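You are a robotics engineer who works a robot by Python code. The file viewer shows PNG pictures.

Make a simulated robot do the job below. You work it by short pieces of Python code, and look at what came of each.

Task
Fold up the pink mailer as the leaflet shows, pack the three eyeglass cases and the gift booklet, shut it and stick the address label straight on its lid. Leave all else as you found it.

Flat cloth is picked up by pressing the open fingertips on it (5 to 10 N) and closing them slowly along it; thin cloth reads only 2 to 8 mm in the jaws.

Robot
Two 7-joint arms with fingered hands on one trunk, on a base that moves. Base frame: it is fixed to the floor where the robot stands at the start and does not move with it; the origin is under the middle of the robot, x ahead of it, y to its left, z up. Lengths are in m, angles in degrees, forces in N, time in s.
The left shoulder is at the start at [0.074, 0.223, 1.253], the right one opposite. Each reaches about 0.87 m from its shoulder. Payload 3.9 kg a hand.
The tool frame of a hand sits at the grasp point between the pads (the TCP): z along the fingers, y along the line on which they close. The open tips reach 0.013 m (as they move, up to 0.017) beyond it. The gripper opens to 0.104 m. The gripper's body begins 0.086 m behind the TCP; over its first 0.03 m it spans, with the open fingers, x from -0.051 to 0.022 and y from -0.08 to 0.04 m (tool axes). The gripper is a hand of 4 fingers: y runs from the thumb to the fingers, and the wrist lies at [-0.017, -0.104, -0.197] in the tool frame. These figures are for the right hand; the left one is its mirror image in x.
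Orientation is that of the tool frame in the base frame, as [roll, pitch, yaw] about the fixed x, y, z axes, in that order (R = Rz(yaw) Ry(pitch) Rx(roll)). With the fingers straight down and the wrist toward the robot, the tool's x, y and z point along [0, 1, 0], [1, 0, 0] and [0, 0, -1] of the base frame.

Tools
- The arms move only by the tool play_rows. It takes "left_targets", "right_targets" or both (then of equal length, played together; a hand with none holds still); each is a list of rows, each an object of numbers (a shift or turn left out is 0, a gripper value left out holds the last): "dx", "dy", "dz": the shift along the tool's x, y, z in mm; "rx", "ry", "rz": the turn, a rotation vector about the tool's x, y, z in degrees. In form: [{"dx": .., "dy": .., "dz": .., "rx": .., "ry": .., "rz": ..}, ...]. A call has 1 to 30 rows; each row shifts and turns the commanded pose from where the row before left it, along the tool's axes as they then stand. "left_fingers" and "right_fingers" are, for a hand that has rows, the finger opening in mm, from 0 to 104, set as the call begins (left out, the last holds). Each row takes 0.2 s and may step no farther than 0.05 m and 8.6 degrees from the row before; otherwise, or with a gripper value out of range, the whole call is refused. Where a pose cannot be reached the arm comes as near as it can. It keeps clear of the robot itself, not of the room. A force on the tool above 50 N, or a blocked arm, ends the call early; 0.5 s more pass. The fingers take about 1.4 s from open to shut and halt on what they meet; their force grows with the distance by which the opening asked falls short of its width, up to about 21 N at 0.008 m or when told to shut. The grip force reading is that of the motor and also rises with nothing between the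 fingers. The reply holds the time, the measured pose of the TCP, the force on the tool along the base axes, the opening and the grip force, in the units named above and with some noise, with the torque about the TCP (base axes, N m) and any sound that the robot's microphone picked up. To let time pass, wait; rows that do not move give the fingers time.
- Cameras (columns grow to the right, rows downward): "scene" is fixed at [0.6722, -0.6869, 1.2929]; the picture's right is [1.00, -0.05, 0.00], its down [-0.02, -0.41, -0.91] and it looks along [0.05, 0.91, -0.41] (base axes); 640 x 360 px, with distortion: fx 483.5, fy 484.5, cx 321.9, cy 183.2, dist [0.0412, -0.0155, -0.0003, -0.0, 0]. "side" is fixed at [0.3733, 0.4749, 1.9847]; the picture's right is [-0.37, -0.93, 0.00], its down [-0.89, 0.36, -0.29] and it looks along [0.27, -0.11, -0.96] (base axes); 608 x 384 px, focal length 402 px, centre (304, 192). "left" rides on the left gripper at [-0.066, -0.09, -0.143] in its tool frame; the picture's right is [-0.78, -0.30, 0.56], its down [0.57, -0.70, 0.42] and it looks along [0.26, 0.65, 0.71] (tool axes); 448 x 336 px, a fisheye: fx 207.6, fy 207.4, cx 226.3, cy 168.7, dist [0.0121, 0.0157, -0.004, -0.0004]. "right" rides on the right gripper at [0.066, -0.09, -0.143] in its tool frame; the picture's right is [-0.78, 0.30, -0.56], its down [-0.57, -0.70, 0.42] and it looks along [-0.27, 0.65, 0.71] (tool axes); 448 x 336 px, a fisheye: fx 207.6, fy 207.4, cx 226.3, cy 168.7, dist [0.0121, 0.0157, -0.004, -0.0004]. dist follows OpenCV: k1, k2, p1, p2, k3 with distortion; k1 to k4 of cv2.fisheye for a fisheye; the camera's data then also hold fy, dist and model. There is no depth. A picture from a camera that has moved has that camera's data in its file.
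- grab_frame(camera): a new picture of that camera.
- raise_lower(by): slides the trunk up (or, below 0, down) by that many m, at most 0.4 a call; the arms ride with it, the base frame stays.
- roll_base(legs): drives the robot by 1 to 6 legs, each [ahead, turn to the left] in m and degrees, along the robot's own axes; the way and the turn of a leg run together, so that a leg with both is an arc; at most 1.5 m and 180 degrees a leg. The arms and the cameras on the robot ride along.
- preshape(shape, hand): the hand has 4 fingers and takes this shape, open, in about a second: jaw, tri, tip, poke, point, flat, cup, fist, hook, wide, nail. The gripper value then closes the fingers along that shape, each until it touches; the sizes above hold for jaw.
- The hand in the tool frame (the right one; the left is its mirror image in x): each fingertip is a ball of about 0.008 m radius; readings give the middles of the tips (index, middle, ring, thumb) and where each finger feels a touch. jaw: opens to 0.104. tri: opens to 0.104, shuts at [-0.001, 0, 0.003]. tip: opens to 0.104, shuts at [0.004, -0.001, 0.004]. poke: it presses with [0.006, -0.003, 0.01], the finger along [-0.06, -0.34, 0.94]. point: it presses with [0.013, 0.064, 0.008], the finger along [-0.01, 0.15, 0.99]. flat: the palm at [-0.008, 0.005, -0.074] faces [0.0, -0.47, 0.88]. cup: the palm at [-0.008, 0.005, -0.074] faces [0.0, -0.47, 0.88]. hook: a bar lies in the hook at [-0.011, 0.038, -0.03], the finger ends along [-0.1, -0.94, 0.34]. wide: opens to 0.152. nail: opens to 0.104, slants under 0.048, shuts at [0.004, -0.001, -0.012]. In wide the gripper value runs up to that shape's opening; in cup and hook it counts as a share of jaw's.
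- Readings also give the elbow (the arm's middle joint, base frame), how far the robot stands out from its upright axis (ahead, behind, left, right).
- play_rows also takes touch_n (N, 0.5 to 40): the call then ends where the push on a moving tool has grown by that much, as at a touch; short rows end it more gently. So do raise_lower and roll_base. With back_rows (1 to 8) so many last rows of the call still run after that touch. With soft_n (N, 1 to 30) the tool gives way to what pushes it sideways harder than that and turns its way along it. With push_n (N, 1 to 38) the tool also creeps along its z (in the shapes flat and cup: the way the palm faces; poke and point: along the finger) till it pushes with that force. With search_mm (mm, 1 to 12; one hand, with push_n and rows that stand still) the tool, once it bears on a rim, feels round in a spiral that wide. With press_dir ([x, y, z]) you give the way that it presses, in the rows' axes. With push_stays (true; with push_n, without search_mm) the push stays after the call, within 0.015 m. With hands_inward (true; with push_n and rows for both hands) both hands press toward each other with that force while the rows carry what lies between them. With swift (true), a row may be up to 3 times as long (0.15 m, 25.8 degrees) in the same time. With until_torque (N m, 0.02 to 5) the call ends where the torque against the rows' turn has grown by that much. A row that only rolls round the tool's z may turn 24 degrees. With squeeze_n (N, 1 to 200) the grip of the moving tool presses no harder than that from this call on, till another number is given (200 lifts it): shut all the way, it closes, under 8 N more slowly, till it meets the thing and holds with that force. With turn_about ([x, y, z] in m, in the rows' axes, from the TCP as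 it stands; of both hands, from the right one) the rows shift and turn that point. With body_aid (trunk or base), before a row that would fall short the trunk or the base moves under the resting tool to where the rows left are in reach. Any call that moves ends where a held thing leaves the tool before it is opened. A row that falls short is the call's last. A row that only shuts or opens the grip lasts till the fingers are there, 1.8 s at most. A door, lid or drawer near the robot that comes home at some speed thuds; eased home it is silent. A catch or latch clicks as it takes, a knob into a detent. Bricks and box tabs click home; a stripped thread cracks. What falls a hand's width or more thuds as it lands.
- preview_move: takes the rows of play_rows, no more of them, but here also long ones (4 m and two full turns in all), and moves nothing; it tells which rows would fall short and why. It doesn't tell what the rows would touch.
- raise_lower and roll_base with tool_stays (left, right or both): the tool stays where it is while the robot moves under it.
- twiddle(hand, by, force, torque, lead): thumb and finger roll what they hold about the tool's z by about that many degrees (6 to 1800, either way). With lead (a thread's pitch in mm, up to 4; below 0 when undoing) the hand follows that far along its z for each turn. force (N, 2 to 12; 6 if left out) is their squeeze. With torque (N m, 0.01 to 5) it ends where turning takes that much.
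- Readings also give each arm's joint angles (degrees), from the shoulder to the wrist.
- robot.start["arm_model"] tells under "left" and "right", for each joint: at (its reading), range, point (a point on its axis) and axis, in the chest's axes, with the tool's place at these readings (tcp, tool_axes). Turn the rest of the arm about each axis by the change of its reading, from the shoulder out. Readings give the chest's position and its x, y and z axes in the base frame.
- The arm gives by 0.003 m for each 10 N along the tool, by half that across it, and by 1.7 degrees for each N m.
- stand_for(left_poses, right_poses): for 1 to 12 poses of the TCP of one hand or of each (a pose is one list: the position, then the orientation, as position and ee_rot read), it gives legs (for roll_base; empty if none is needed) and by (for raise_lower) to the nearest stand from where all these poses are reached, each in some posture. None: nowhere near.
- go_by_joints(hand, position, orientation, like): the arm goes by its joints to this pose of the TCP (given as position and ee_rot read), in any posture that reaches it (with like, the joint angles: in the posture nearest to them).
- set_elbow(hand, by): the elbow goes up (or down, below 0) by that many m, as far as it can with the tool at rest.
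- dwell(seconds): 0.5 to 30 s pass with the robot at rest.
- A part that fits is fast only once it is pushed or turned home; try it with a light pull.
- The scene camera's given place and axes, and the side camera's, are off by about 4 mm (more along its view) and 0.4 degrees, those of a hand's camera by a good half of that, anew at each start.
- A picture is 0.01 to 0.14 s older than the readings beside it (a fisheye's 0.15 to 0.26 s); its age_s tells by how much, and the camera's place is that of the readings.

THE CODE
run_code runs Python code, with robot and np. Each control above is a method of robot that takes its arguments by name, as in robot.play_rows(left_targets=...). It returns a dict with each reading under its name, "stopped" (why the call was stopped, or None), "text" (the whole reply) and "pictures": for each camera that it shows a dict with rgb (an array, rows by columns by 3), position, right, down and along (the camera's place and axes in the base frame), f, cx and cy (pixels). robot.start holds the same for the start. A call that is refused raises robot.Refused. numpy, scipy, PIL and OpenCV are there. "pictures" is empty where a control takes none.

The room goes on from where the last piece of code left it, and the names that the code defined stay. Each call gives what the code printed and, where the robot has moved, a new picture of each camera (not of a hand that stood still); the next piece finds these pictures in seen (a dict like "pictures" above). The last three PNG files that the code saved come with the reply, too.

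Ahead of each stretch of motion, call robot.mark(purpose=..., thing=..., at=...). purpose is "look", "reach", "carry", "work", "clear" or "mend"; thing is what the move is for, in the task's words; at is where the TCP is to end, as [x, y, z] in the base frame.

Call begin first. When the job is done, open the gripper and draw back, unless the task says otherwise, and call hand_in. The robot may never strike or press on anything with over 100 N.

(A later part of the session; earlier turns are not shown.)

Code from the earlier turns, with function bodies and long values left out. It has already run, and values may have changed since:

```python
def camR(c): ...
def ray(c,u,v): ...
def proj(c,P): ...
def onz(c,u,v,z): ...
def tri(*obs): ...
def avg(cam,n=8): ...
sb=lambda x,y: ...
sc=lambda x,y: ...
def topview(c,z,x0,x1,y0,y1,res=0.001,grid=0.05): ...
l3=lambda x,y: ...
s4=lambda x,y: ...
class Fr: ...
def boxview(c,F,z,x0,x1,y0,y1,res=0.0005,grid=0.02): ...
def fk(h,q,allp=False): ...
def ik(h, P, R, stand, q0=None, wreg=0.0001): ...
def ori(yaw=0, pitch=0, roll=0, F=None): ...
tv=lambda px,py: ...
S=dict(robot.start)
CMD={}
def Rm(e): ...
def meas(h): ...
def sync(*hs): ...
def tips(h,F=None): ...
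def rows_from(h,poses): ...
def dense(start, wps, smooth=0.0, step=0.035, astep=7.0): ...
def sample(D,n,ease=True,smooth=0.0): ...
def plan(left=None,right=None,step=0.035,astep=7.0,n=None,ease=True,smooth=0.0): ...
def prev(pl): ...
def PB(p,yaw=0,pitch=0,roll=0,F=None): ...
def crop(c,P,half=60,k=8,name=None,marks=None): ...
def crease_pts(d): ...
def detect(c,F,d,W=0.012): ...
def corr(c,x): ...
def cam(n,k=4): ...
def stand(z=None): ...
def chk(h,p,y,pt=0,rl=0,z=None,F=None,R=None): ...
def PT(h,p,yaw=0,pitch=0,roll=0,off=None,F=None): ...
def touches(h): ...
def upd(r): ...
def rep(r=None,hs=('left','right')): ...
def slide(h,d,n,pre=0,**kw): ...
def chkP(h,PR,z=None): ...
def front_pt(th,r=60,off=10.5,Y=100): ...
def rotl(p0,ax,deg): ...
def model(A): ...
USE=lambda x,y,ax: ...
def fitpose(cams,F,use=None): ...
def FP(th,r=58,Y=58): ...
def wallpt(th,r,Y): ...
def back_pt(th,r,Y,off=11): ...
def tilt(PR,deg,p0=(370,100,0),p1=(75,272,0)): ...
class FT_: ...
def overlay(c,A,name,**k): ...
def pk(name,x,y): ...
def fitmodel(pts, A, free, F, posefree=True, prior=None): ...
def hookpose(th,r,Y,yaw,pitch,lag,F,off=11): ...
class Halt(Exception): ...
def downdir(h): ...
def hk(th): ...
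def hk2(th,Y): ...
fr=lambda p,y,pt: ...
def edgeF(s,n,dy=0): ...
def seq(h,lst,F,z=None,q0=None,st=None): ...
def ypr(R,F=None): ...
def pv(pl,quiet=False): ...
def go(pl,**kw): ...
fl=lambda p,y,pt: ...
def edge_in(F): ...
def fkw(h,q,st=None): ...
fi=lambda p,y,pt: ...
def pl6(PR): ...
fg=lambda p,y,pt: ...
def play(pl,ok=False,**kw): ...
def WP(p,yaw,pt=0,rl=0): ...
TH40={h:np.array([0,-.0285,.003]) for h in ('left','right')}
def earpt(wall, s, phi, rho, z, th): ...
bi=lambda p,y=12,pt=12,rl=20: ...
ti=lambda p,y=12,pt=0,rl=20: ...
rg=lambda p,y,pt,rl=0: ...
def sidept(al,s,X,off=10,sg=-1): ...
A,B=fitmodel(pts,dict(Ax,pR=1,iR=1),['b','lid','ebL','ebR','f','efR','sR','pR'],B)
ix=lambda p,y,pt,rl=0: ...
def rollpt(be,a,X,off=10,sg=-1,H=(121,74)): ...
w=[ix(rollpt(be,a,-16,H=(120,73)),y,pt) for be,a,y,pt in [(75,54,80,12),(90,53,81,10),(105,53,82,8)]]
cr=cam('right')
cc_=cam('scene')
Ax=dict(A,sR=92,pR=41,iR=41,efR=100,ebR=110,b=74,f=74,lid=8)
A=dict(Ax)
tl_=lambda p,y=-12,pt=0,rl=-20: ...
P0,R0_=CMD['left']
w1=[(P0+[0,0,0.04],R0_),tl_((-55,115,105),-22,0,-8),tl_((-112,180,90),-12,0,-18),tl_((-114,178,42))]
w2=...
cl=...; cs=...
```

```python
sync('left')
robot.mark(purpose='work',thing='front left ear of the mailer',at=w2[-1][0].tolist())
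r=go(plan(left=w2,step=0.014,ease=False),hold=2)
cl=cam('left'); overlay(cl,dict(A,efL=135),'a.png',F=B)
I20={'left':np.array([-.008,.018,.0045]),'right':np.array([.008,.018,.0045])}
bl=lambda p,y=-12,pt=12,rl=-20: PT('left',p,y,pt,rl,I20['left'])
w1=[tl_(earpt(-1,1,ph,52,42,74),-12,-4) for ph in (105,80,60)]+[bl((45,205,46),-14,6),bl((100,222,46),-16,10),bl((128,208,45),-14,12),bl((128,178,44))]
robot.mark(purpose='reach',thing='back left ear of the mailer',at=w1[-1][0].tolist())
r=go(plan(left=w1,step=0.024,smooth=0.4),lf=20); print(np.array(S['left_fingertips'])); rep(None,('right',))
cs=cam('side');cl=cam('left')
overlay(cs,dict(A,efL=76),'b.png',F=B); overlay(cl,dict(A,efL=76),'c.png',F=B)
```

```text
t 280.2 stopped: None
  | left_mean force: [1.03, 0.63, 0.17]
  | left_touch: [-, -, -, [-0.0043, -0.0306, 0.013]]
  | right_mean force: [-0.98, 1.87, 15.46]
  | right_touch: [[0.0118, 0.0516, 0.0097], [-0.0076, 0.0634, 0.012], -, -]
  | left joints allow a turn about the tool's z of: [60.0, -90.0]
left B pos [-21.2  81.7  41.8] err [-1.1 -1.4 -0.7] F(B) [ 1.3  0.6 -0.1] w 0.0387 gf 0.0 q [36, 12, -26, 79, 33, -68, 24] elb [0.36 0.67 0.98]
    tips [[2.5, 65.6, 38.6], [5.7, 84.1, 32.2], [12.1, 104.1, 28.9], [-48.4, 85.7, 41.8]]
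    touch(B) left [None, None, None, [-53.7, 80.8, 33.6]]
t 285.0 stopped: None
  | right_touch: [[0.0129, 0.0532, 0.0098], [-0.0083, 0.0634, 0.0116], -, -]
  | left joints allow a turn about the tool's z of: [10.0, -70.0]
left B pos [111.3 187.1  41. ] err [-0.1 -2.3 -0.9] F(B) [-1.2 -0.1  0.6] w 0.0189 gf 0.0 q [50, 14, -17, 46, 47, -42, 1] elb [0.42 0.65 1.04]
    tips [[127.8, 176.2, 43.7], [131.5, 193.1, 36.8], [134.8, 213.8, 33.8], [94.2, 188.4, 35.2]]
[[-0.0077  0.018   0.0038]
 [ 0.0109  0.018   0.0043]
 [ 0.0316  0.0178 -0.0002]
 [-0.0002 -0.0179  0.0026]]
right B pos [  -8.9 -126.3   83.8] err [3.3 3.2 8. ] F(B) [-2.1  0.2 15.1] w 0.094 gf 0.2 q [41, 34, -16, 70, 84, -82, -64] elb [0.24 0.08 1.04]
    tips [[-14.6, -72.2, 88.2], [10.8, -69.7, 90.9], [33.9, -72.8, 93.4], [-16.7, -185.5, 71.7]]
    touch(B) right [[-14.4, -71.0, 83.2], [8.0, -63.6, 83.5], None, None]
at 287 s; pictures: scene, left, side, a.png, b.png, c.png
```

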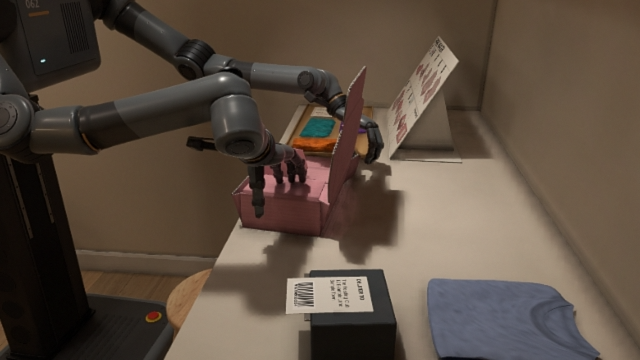

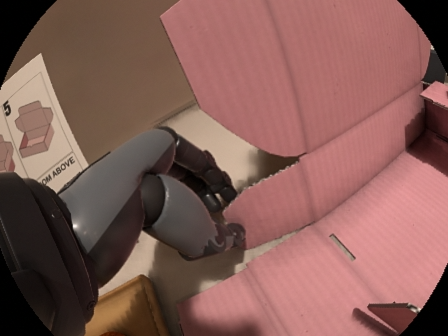

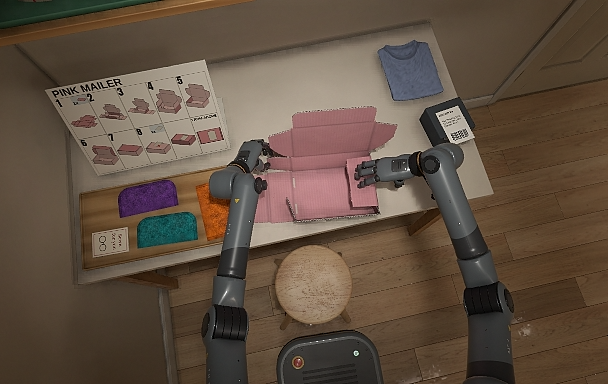

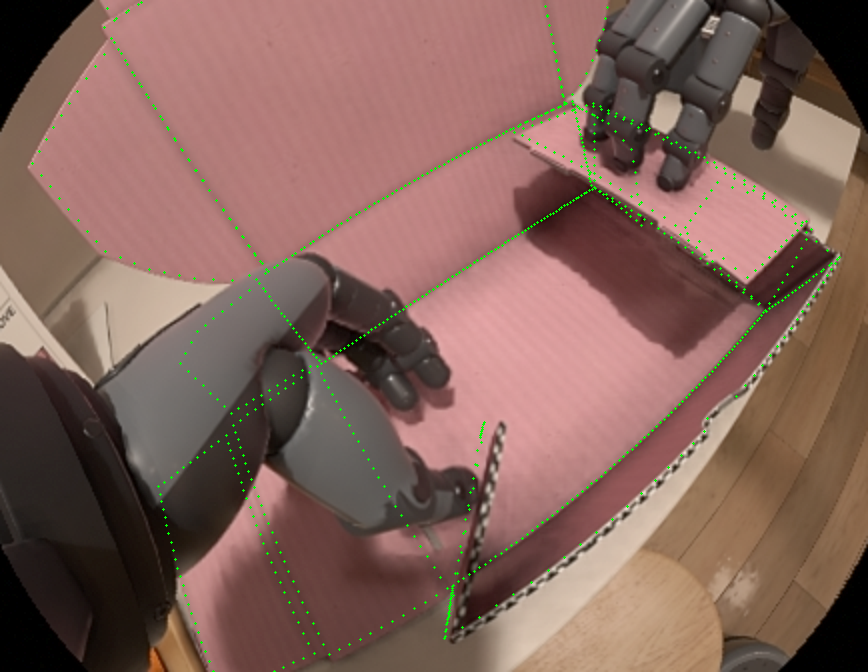

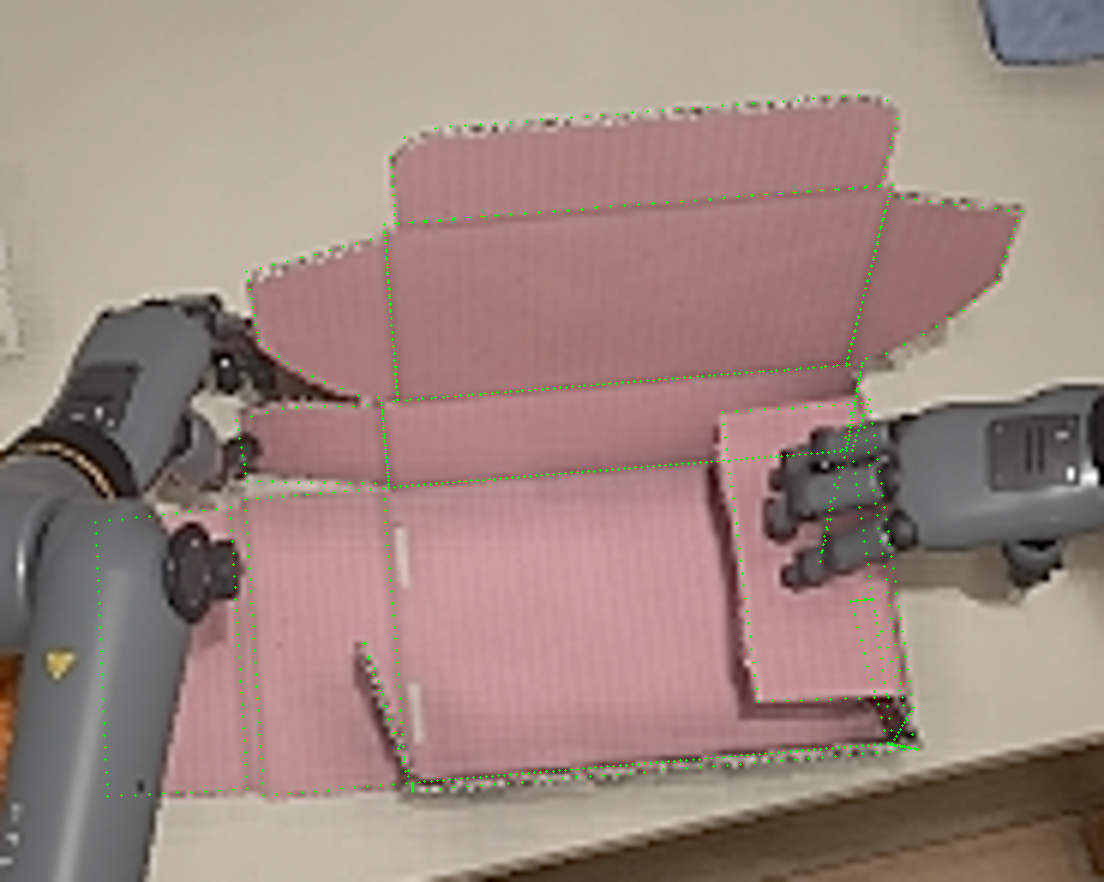

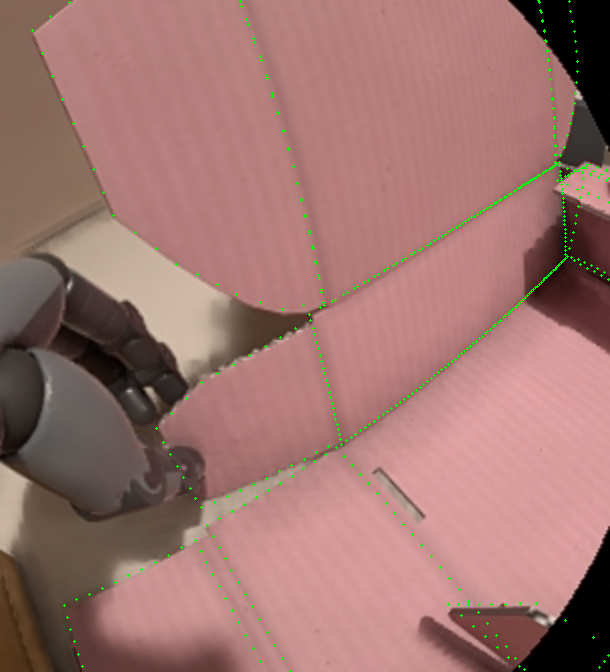

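```python
w2=[bl(earpt(1,1,ph,rho,44,74)) for ph,rho in [(-15,58),(0,56),(15,55),(30,54),(45,53),(60,52),(75,51),(90,50),(105,50),(117,51),(126,52)]]
robot.mark(purpose='work',thing='back left ear of the mailer',at=w2[-1][0].tolist())
r=go(plan(left=w2,step=0.014,ease=False),hold=2)
cs=cam('side');cl=cam('left');cr=cam('right')
Ax=dict(A,efL=76,ebL=135)
overlay(cs,Ax,'a.png',F=B); overlay(cl,Ax,'b.png',F=B)
```

```text
t 289.7 stopped: None
  | left_mean force: [-0.19, 0.56, 0.04]
  | left_touch: [[-0.0129, 0.0237, 0.0071], -, -, -]
  | right_mean force: [-0.6, 1.85, 14.74]
  | right_touch: [[0.014, 0.053, 0.01], [-0.0081, 0.0631, 0.0116], -, -]
  | left joints allow a turn about the tool's z of: [60.0, -100.0]
left B pos [ 34.6 101.6  41.4] err [ 1.6  0.7 -0.5] F(B) [-1.2  1.  -0.7] w 0.019 gf 0.1 q [33, 12, -25, 75, 26, -47, 24] elb [0.35 0.67 0.97]
    tips [[49.4, 89.8, 44.4], [54.8, 107.6, 37.2], [58.1, 128.3, 34.2], [16.7, 103.6, 35.0]]
    touch(B) left [[56.0, 83.9, 43.9], None, None, None]
at 292 s; pictures: scene, left, side, a.png, b.png
```

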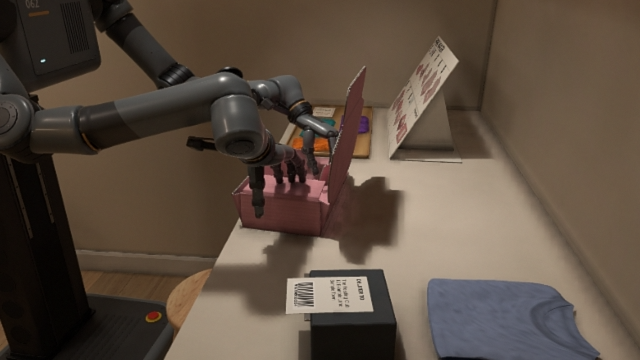

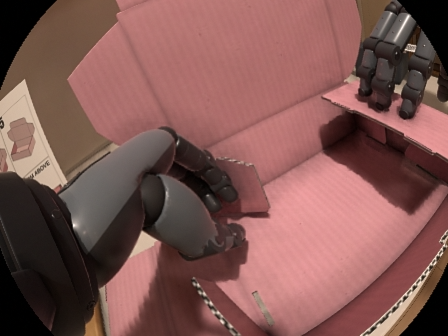

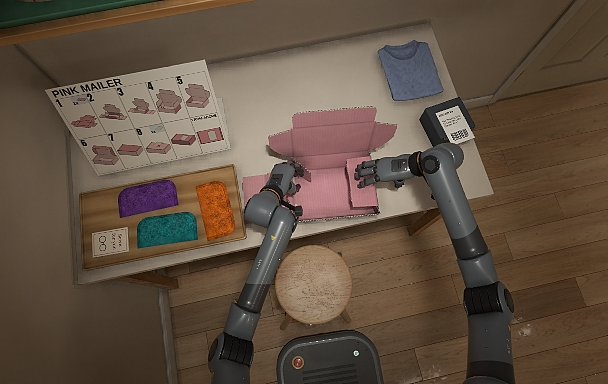

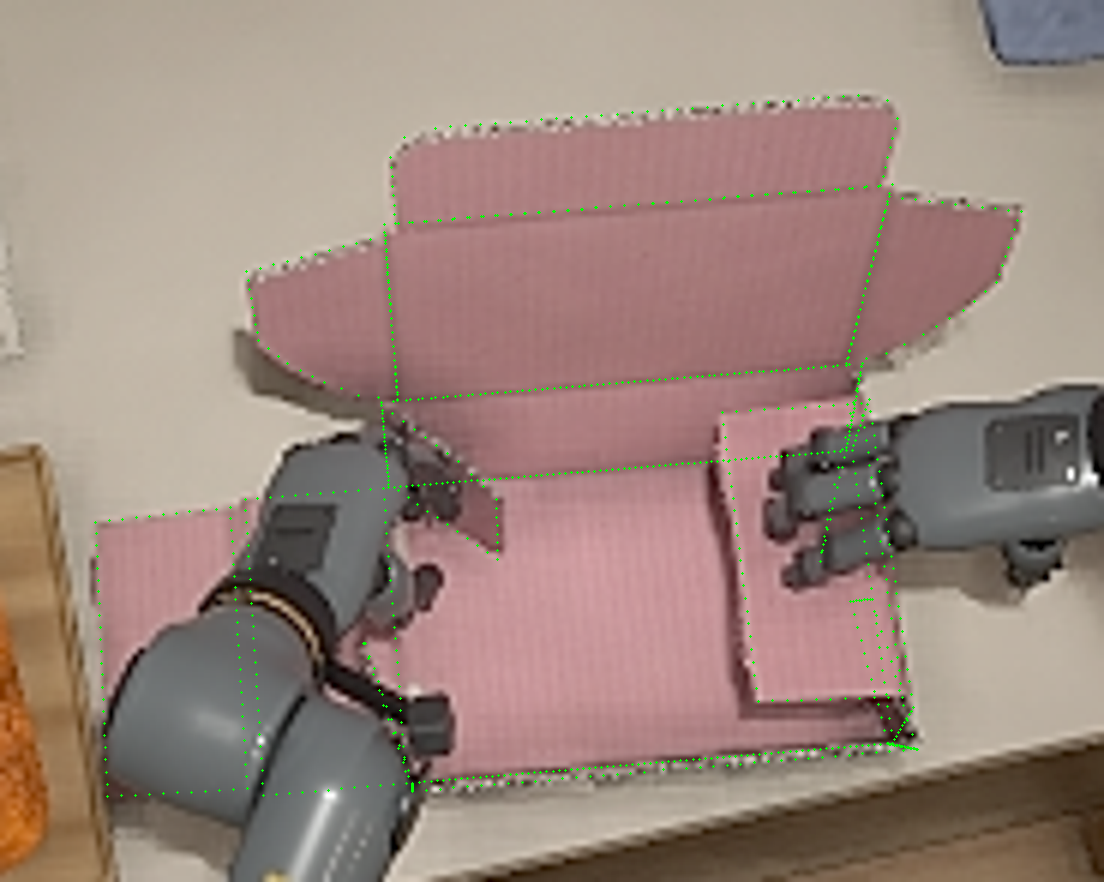

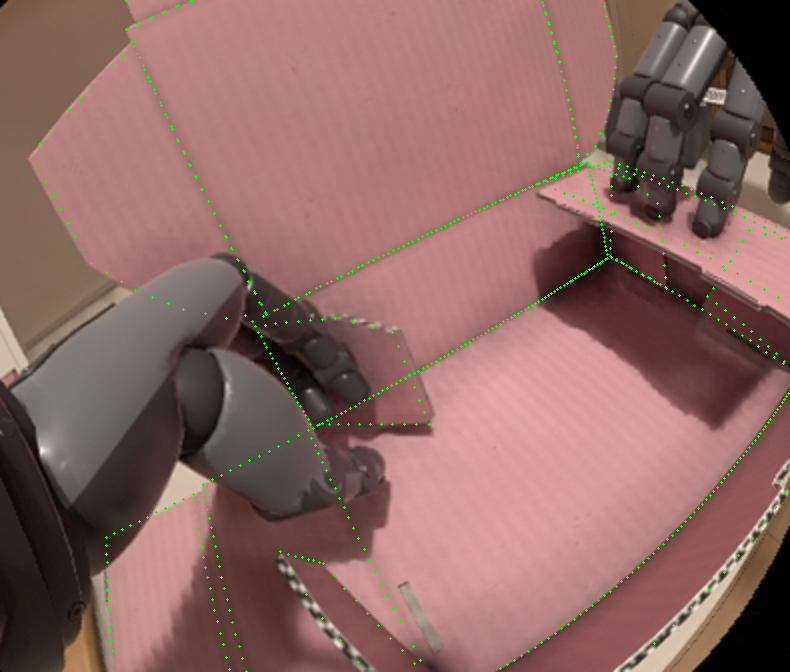

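```python
YL,RLl=-55,8
w1=[bl(earpt(1,1,100,50,46,74)),bl(earpt(1,1,72,52,55,74)),PB((30,150,100),-30,6,-8),PB((46,138,104),YL,4,RLl),PB((45,138,95),YL,4,RLl)]
w2=[PB((41,138,88),YL,4,RLl),PB((31,138,80),YL,4,RLl),PB((20,138,73),YL,4,RLl)]
if pv(plan(left=w1+w2,step=0.025)):
    robot.mark(purpose='mend',thing='back wall of the mailer (by its left ear)',at=w2[-1][0].tolist())
    r=go(plan(left=w1,smooth=0.4,step=0.022),lf=0)
    r=slide('right',(0,-4,19),3,hold=2)
    cl=cam('left'); cs=cam('side')
    Ax=dict(A,efL=76,ebL=76,pR=37,iR=37,sR=90)
    overlay(cs,Ax,'a.png',F=B); overlay(cl,Ax,'b.png',F=B)
```

```text
13 rows; every row is in reach
t 297.2 stopped: None
  | right_touch: [[0.0144, 0.0527, 0.0107], [-0.0082, 0.063, 0.0123], -, -]
  | left joints allow a turn about the tool's z of: [30.0, -130.0]
left B pos [ 45.  135.7  91.4] err [ 0.  -2.3 -3.6] F(B) [-0.1  0.1 -0.7] w 0.0 gf 10.1 q [50, 23, -32, 69, 57, -61, -29] elb [0.42 0.68 1.05]
    tips [[43.5, 127.5, 86.3], [56.7, 138.5, 90.1], [70.9, 149.2, 95.4], [43.1, 140.0, 89.1]]
t 298.7 stopped: None
  | left_mean force: [0.09, 0.28, 0.31]
  | right_mean force: [-0.36, -0.81, 1.87]
  | right_touch: [[0.0129, 0.0487, 0.0125], -, -, -]
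  | right joints allow a turn about the tool's z of: [210.0, -40.0]
right B pos [  -9.6 -133.5   91.3] err [ 2.7  0.  -3.5] F(B) [-0.1 -1.   1.8] w 0.0936 gf 0.0 q [42, 35, -16, 71, 83, -83, -61] elb [0.24 0.08 1.04]
    tips [[-13.8, -85.2, 92.2], [9.5, -76.1, 95.8], [33.6, -79.9, 98.7], [-17.7, -193.0, 81.1]]
    touch(B) right [[-15.4, -82.2, 85.9], None, None, None]
at 300 s; pictures: scene, right, left, side, a.png, b.png
```

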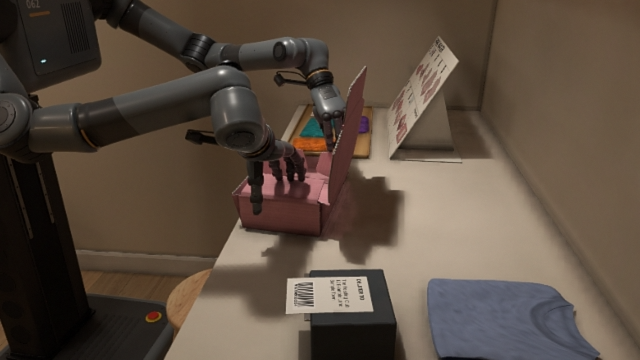

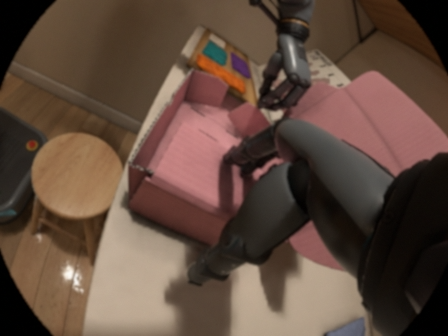

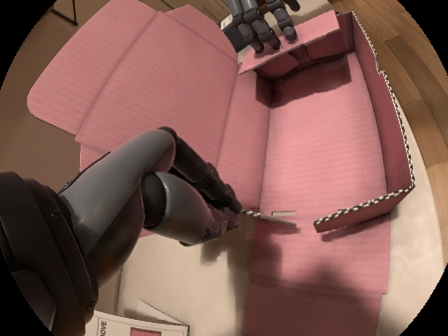

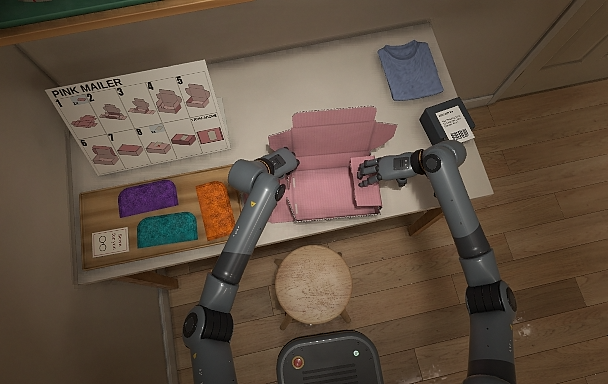

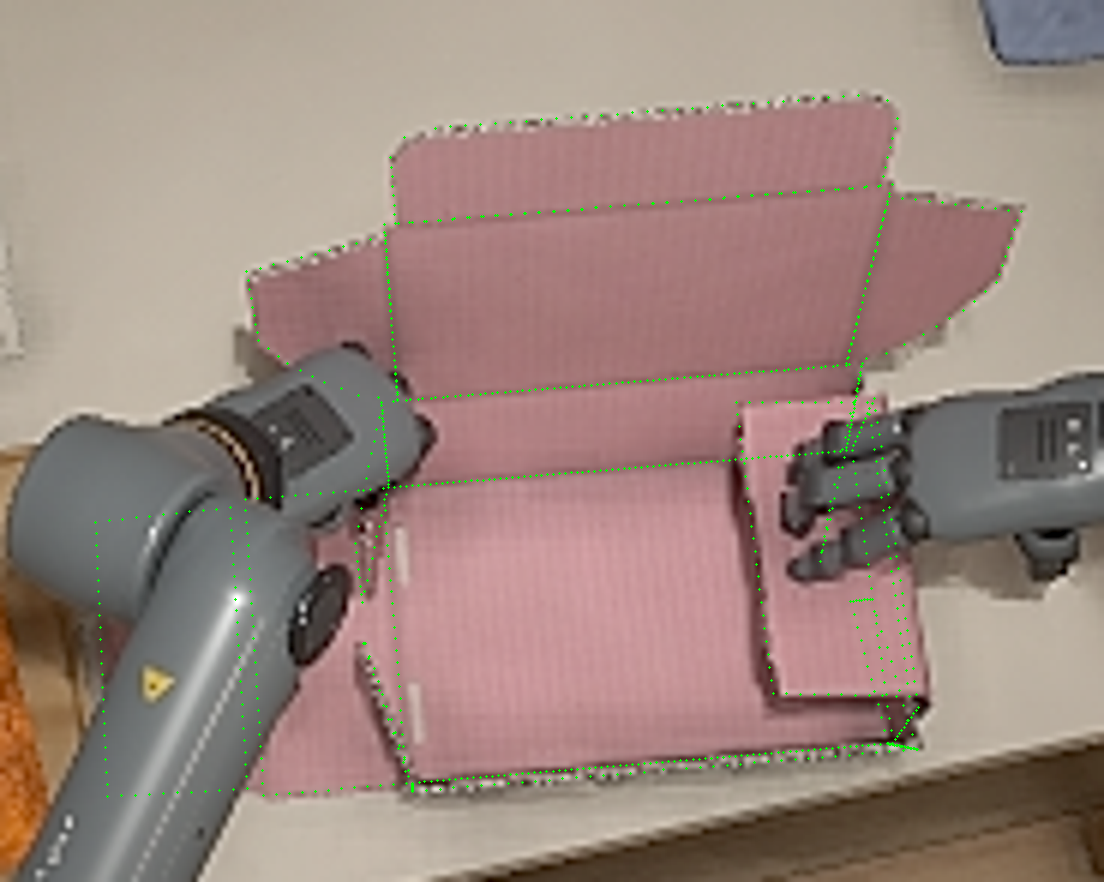

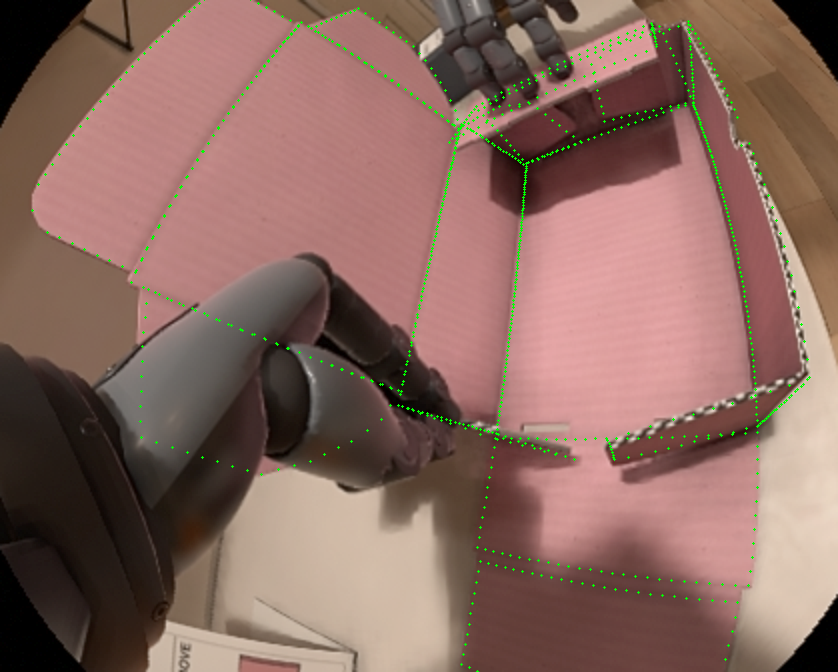

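```python
w2=[PB((41,135,89),YL,4,RLl),PB((31,135,81),YL,4,RLl),PB((20,135,75),YL,4,RLl)]
r=go(plan(left=w2,step=0.009,ease=False),hold=3); rep(None,('right',))
cl=cam('left'); cs=cam('side'); cc_=cam('scene')
Ax=dict(A,efL=76,ebL=79,pR=37,iR=37,sR=86,b=89,ebR=92,efR=95)
overlay(cs,Ax,'a.png',F=B); overlay(cl,Ax,'b.png',F=B)
```

```text
t 303.8 stopped: None
  | left_mean force: [-1.08, 0.41, 6.82]
  | left_touch: [[-0.0032, 0.0024, 0.0082], -, -, -]
  | right_mean force: [0.16, -0.36, 1.24]
  | right_touch: [-, [-0.0068, 0.0625, 0.0122], -, -]
  | left joints allow a turn about the tool's z of: [50.0, -140.0]
left B pos [ 19.6 131.1  77.2] err [-0.4 -3.9  2.2] F(B) [-1.2  0.2  6.6] w 0.0 gf 9.7 q [45, 24, -33, 77, 54, -61, -26] elb [0.41 0.71 1.03]
    tips [[17.5, 124.1, 71.9], [31.3, 134.3, 76.2], [45.6, 144.6, 81.5], [17.8, 135.6, 75.4]]
    touch(B) left [[19.7, 127.5, 68.8], None, None, None]
right B pos [ -10.3 -134.2   92.3] err [ 1.9 -0.6 -2.5] F(B) [ 1.  -0.8  1.2] w 0.1031 gf 0.2 q [42, 35, -16, 72, 83, -83, -61] elb [0.24 0.08 1.04]
    tips [[-14.6, -77.2, 96.4], [9.3, -76.3, 98.5], [32.8, -80.5, 99.7], [-18.5, -193.7, 82.1]]
    touch(B) right [None, [5.2, -72.1, 89.2], None, None]
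at 306 s; pictures: scene, left, side, a.png, b.png
```

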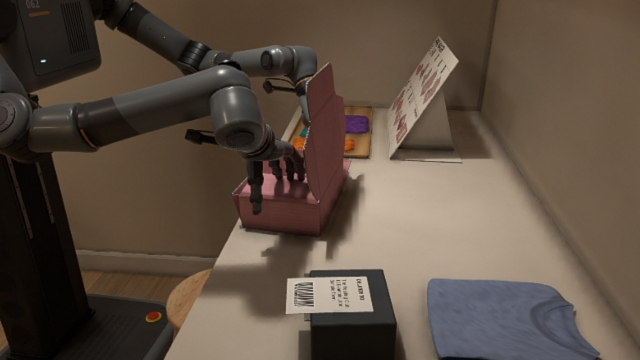

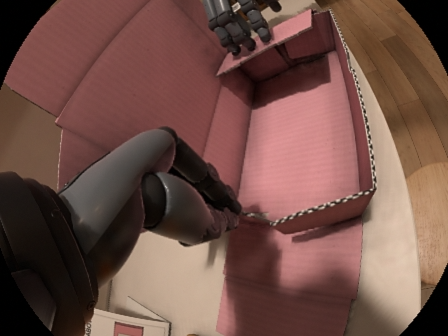

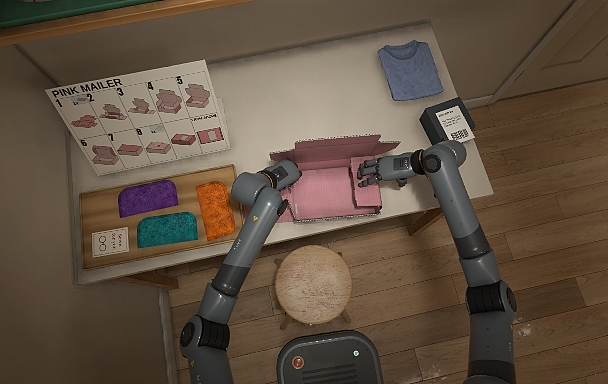

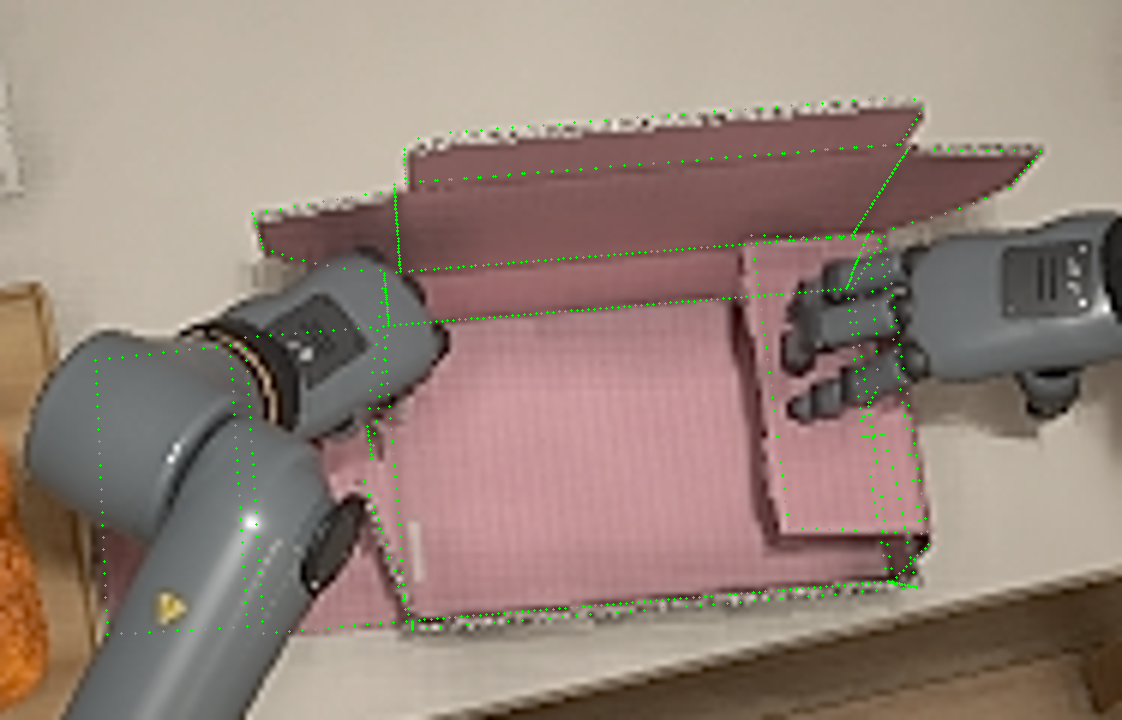

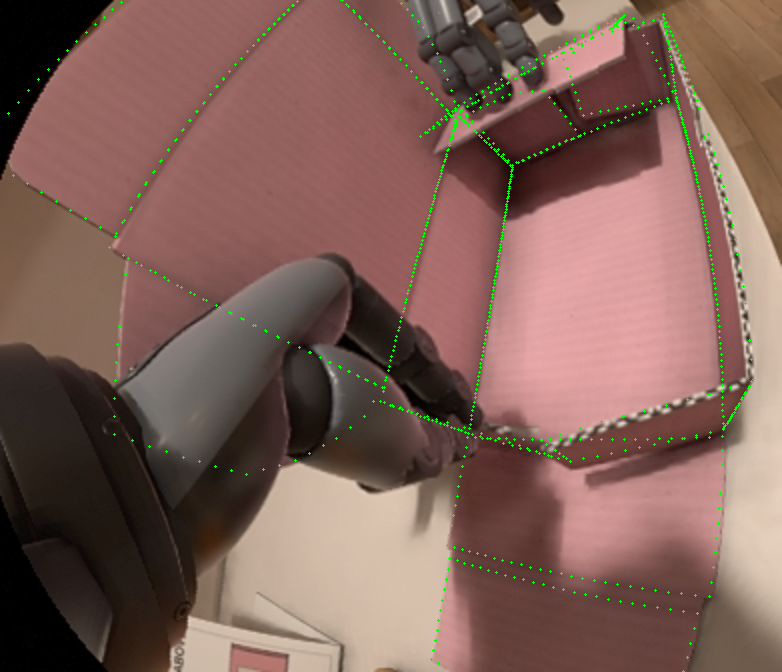

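```python
w1=[PB((14,136,97),YL,4,RLl),PB((-22,138,104),YL,2,4),PB((-47,138,95),YL,0,0)]
w2=[PB((-44,138,88),YL,0,0),PB((-34,138,80),YL,0,0),PB((-23,138,72),YL,0,0)]
robot.mark(purpose='mend',thing='front wall of the mailer (by its left ear)',at=w2[-1][0].tolist())
r=go(plan(left=w1,smooth=0.5,step=0.025),show=False)
r=go(plan(left=w2,step=0.009,ease=False),hold=2); rep(None,('right',))
cl=cam('left'); cs=cam('side'); cr=cam('right')
Ax=dict(A,efL=76,ebL=79,pR=38,iR=38,sR=87,b=83,f=89,ebR=92,efR=92)
overlay(cs,Ax,'a.png',F=B); overlay(cl,Ax,'b.png',F=B); overlay(cr,Ax,'c.png',F=B)
```

```text
t 310.2 stopped: None
  | left_mean force: [0.53, -0.32, 4.17]
  | left_touch: [-, -, -, [-0.0013, -0.0016, 0.006]]
  | right_mean force: [0.46, 0.1, 0.83]
  | right_touch: [-, [-0.0076, 0.0629, 0.0122], -, -]
  | left joints allow a turn about the tool's z of: [50.0, -150.0]
left B pos [-22.9 135.4  74.8] err [ 0.1 -2.6  2.8] F(B) [0.3 0.8 4.5] w 0.0 gf 5.6 q [42, 27, -33, 83, 58, -69, -21] elb [0.4  0.72 1.02]
    tips [[-28.1, 128.7, 70.8], [-11.1, 137.6, 70.4], [1.1, 151.0, 75.3], [-23.9, 138.7, 73.0]]
    touch(B) left [None, None, None, [-24.9, 135.9, 68.8]]
right B pos [  -9.6 -133.6   92. ] err [ 2.6 -0.1 -2.8] F(B) [-0.3 -0.4 -0.2] w 0.104 gf 0.1 q [42, 35, -16, 72, 83, -83, -61] elb [0.24 0.08 1.04]
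    tips [[-13.1, -76.3, 96.3], [10.0, -76.0, 96.6], [33.4, -80.0, 99.5], [-17.7, -193.2, 81.8]]
    touch(B) right [None, [6.8, -71.3, 88.9], None, None]
at 310 s; pictures: scene, left, side, a.png, b.png, c.png
```

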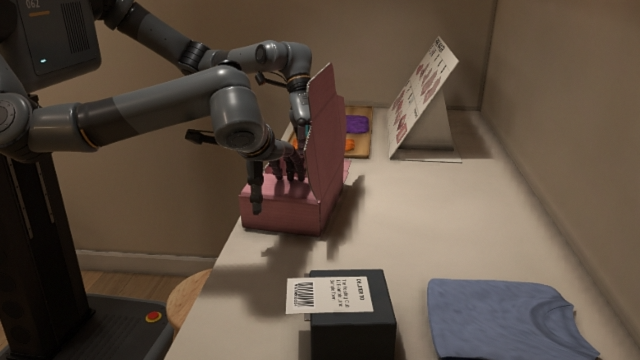

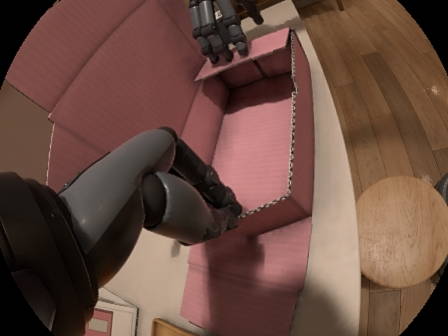

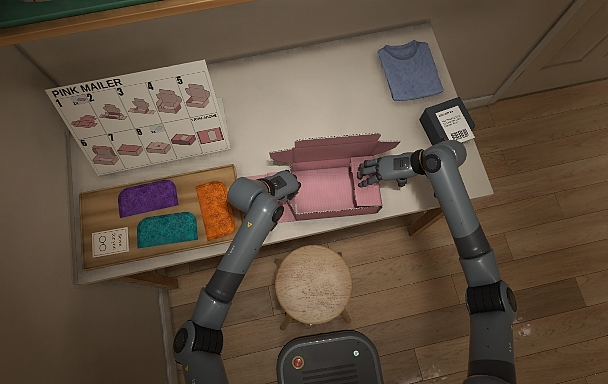

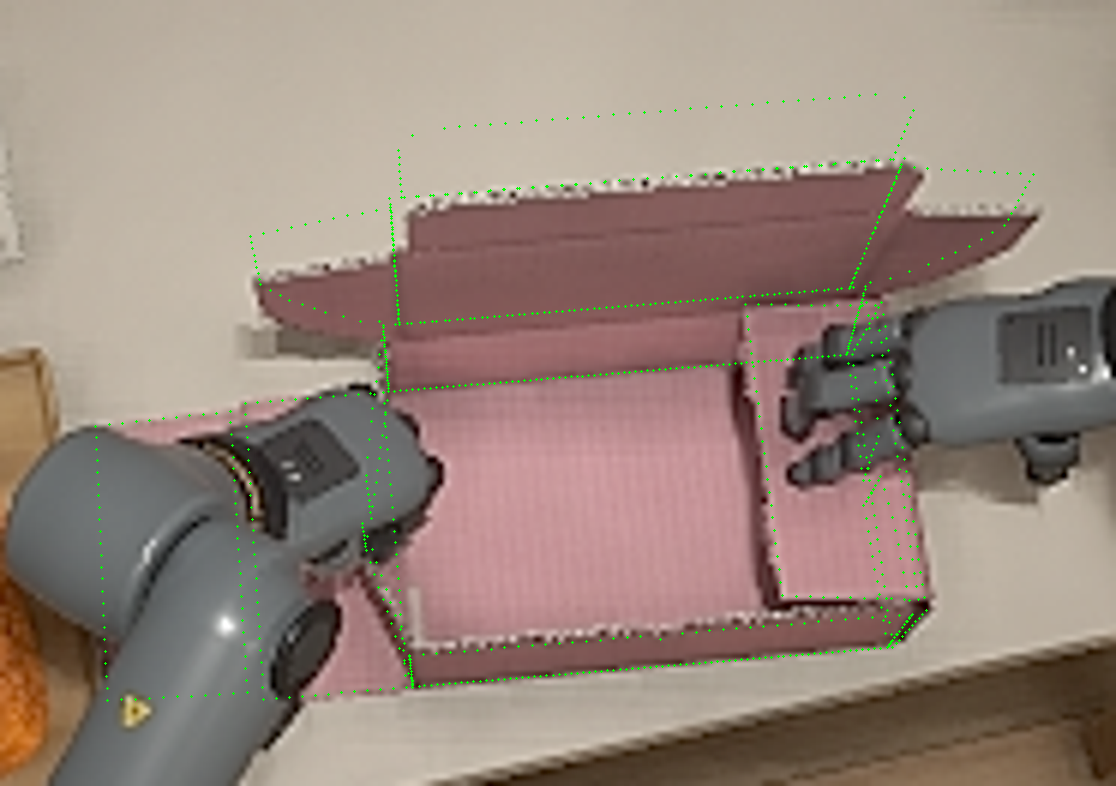

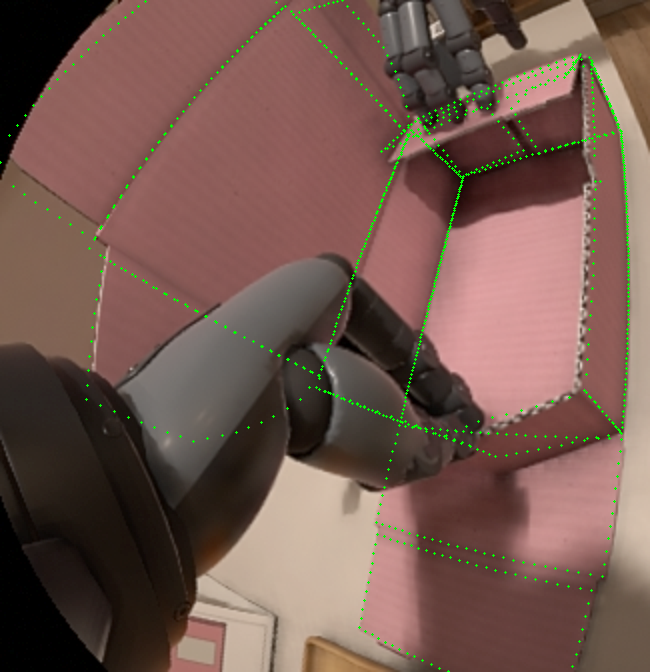

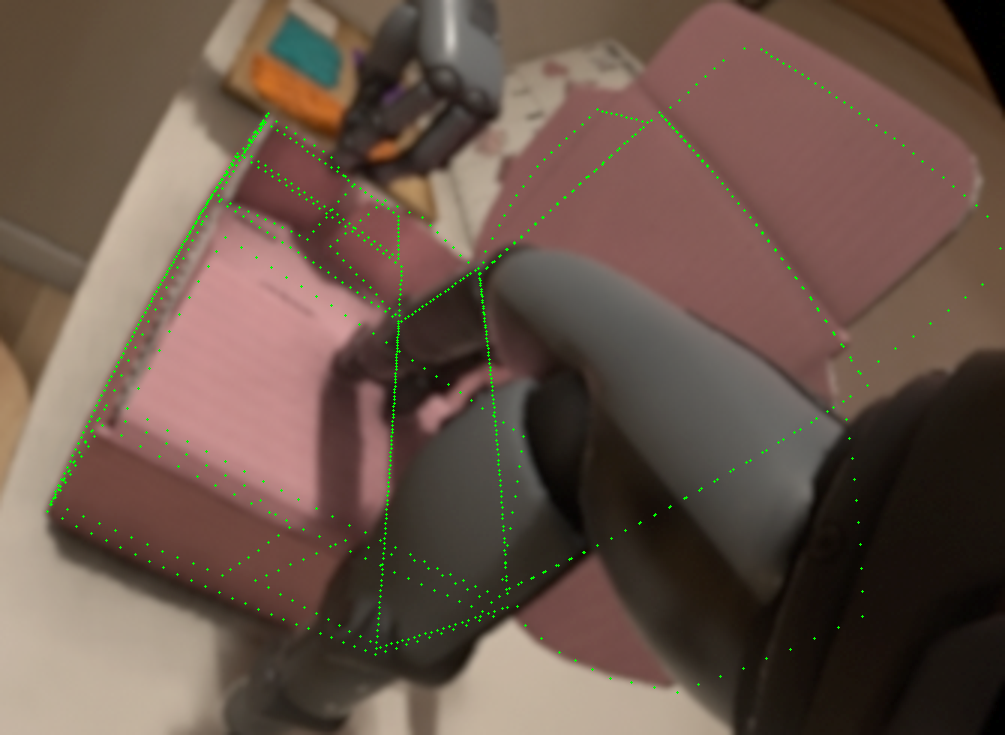

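```python
robot.mark(purpose='work',thing='right inner panel of the mailer',at=PB((-4,-118,38),84,0)[0].tolist())
r=go(plan(right=[PB((-7,-104,90),84,2)],n=3,ease=False),rf=54)
r=go(plan(right=[PB((-6,-103,69),84,0)],n=4,ease=False),touch_n=8)
cl=cam('left'); cs=cam('side'); cr=cam('right')
Ax=dict(A,efL=76,ebL=79,pR=55,iR=55,sR=88,b=88,f=90,ebR=90,efR=90)
overlay(cs,Ax,'a.png',F=B); overlay(cl,Ax,'b.png',F=B); overlay(cr,Ax,'c.png',F=B)
```

```text
t 312.0 stopped: None
  | left_touch: [-, -, -, [-0.0009, -0.0027, 0.0063]]
  | right_touch: [-, [-0.009, 0.0336, 0.0125], -, -]
  | right joints allow a turn about the tool's z of: [200.0, -30.0]
right B pos [  -2.3 -105.6   91.5] err [ 4.7 -1.6  1.5] F(B) [-1.1  0.1  0.4] w 0.0548 gf 0.0 q [46, 32, -22, 70, 78, -84, -58] elb [0.26 0.09 1.05]
    tips [[-8.4, -67.2, 89.0], [12.3, -71.3, 90.0], [34.6, -74.5, 92.6], [-5.8, -142.1, 87.6]]
    touch(B) right [None, [10.3, -72.7, 80.4], None, None]
t 313.2 stopped: None
  | left_touch: [-, -, -, [-0.0016, -0.0016, 0.0058]]
  | right_touch: [-, [-0.0157, 0.0338, 0.0128], -, -]
  | right joints allow a turn about the tool's z of: [190.0, -30.0]
right B pos [  -2.4 -102.5   69.2] err [3.6 0.5 0.2] F(B) [-0.4  0.6  1.8] w 0.0539 gf 0.2 q [46, 31, -23, 68, 76, -82, -59] elb [0.26 0.09 1.05]
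    tips [[-9.2, -66.2, 65.3], [13.4, -68.9, 64.5], [34.6, -71.5, 69.1], [-5.9, -138.2, 66.5]]
    touch(B) right [None, [16.9, -70.6, 56.7], None, None]
at 313 s; pictures: scene, right, side, a.png, b.png, c.png
```

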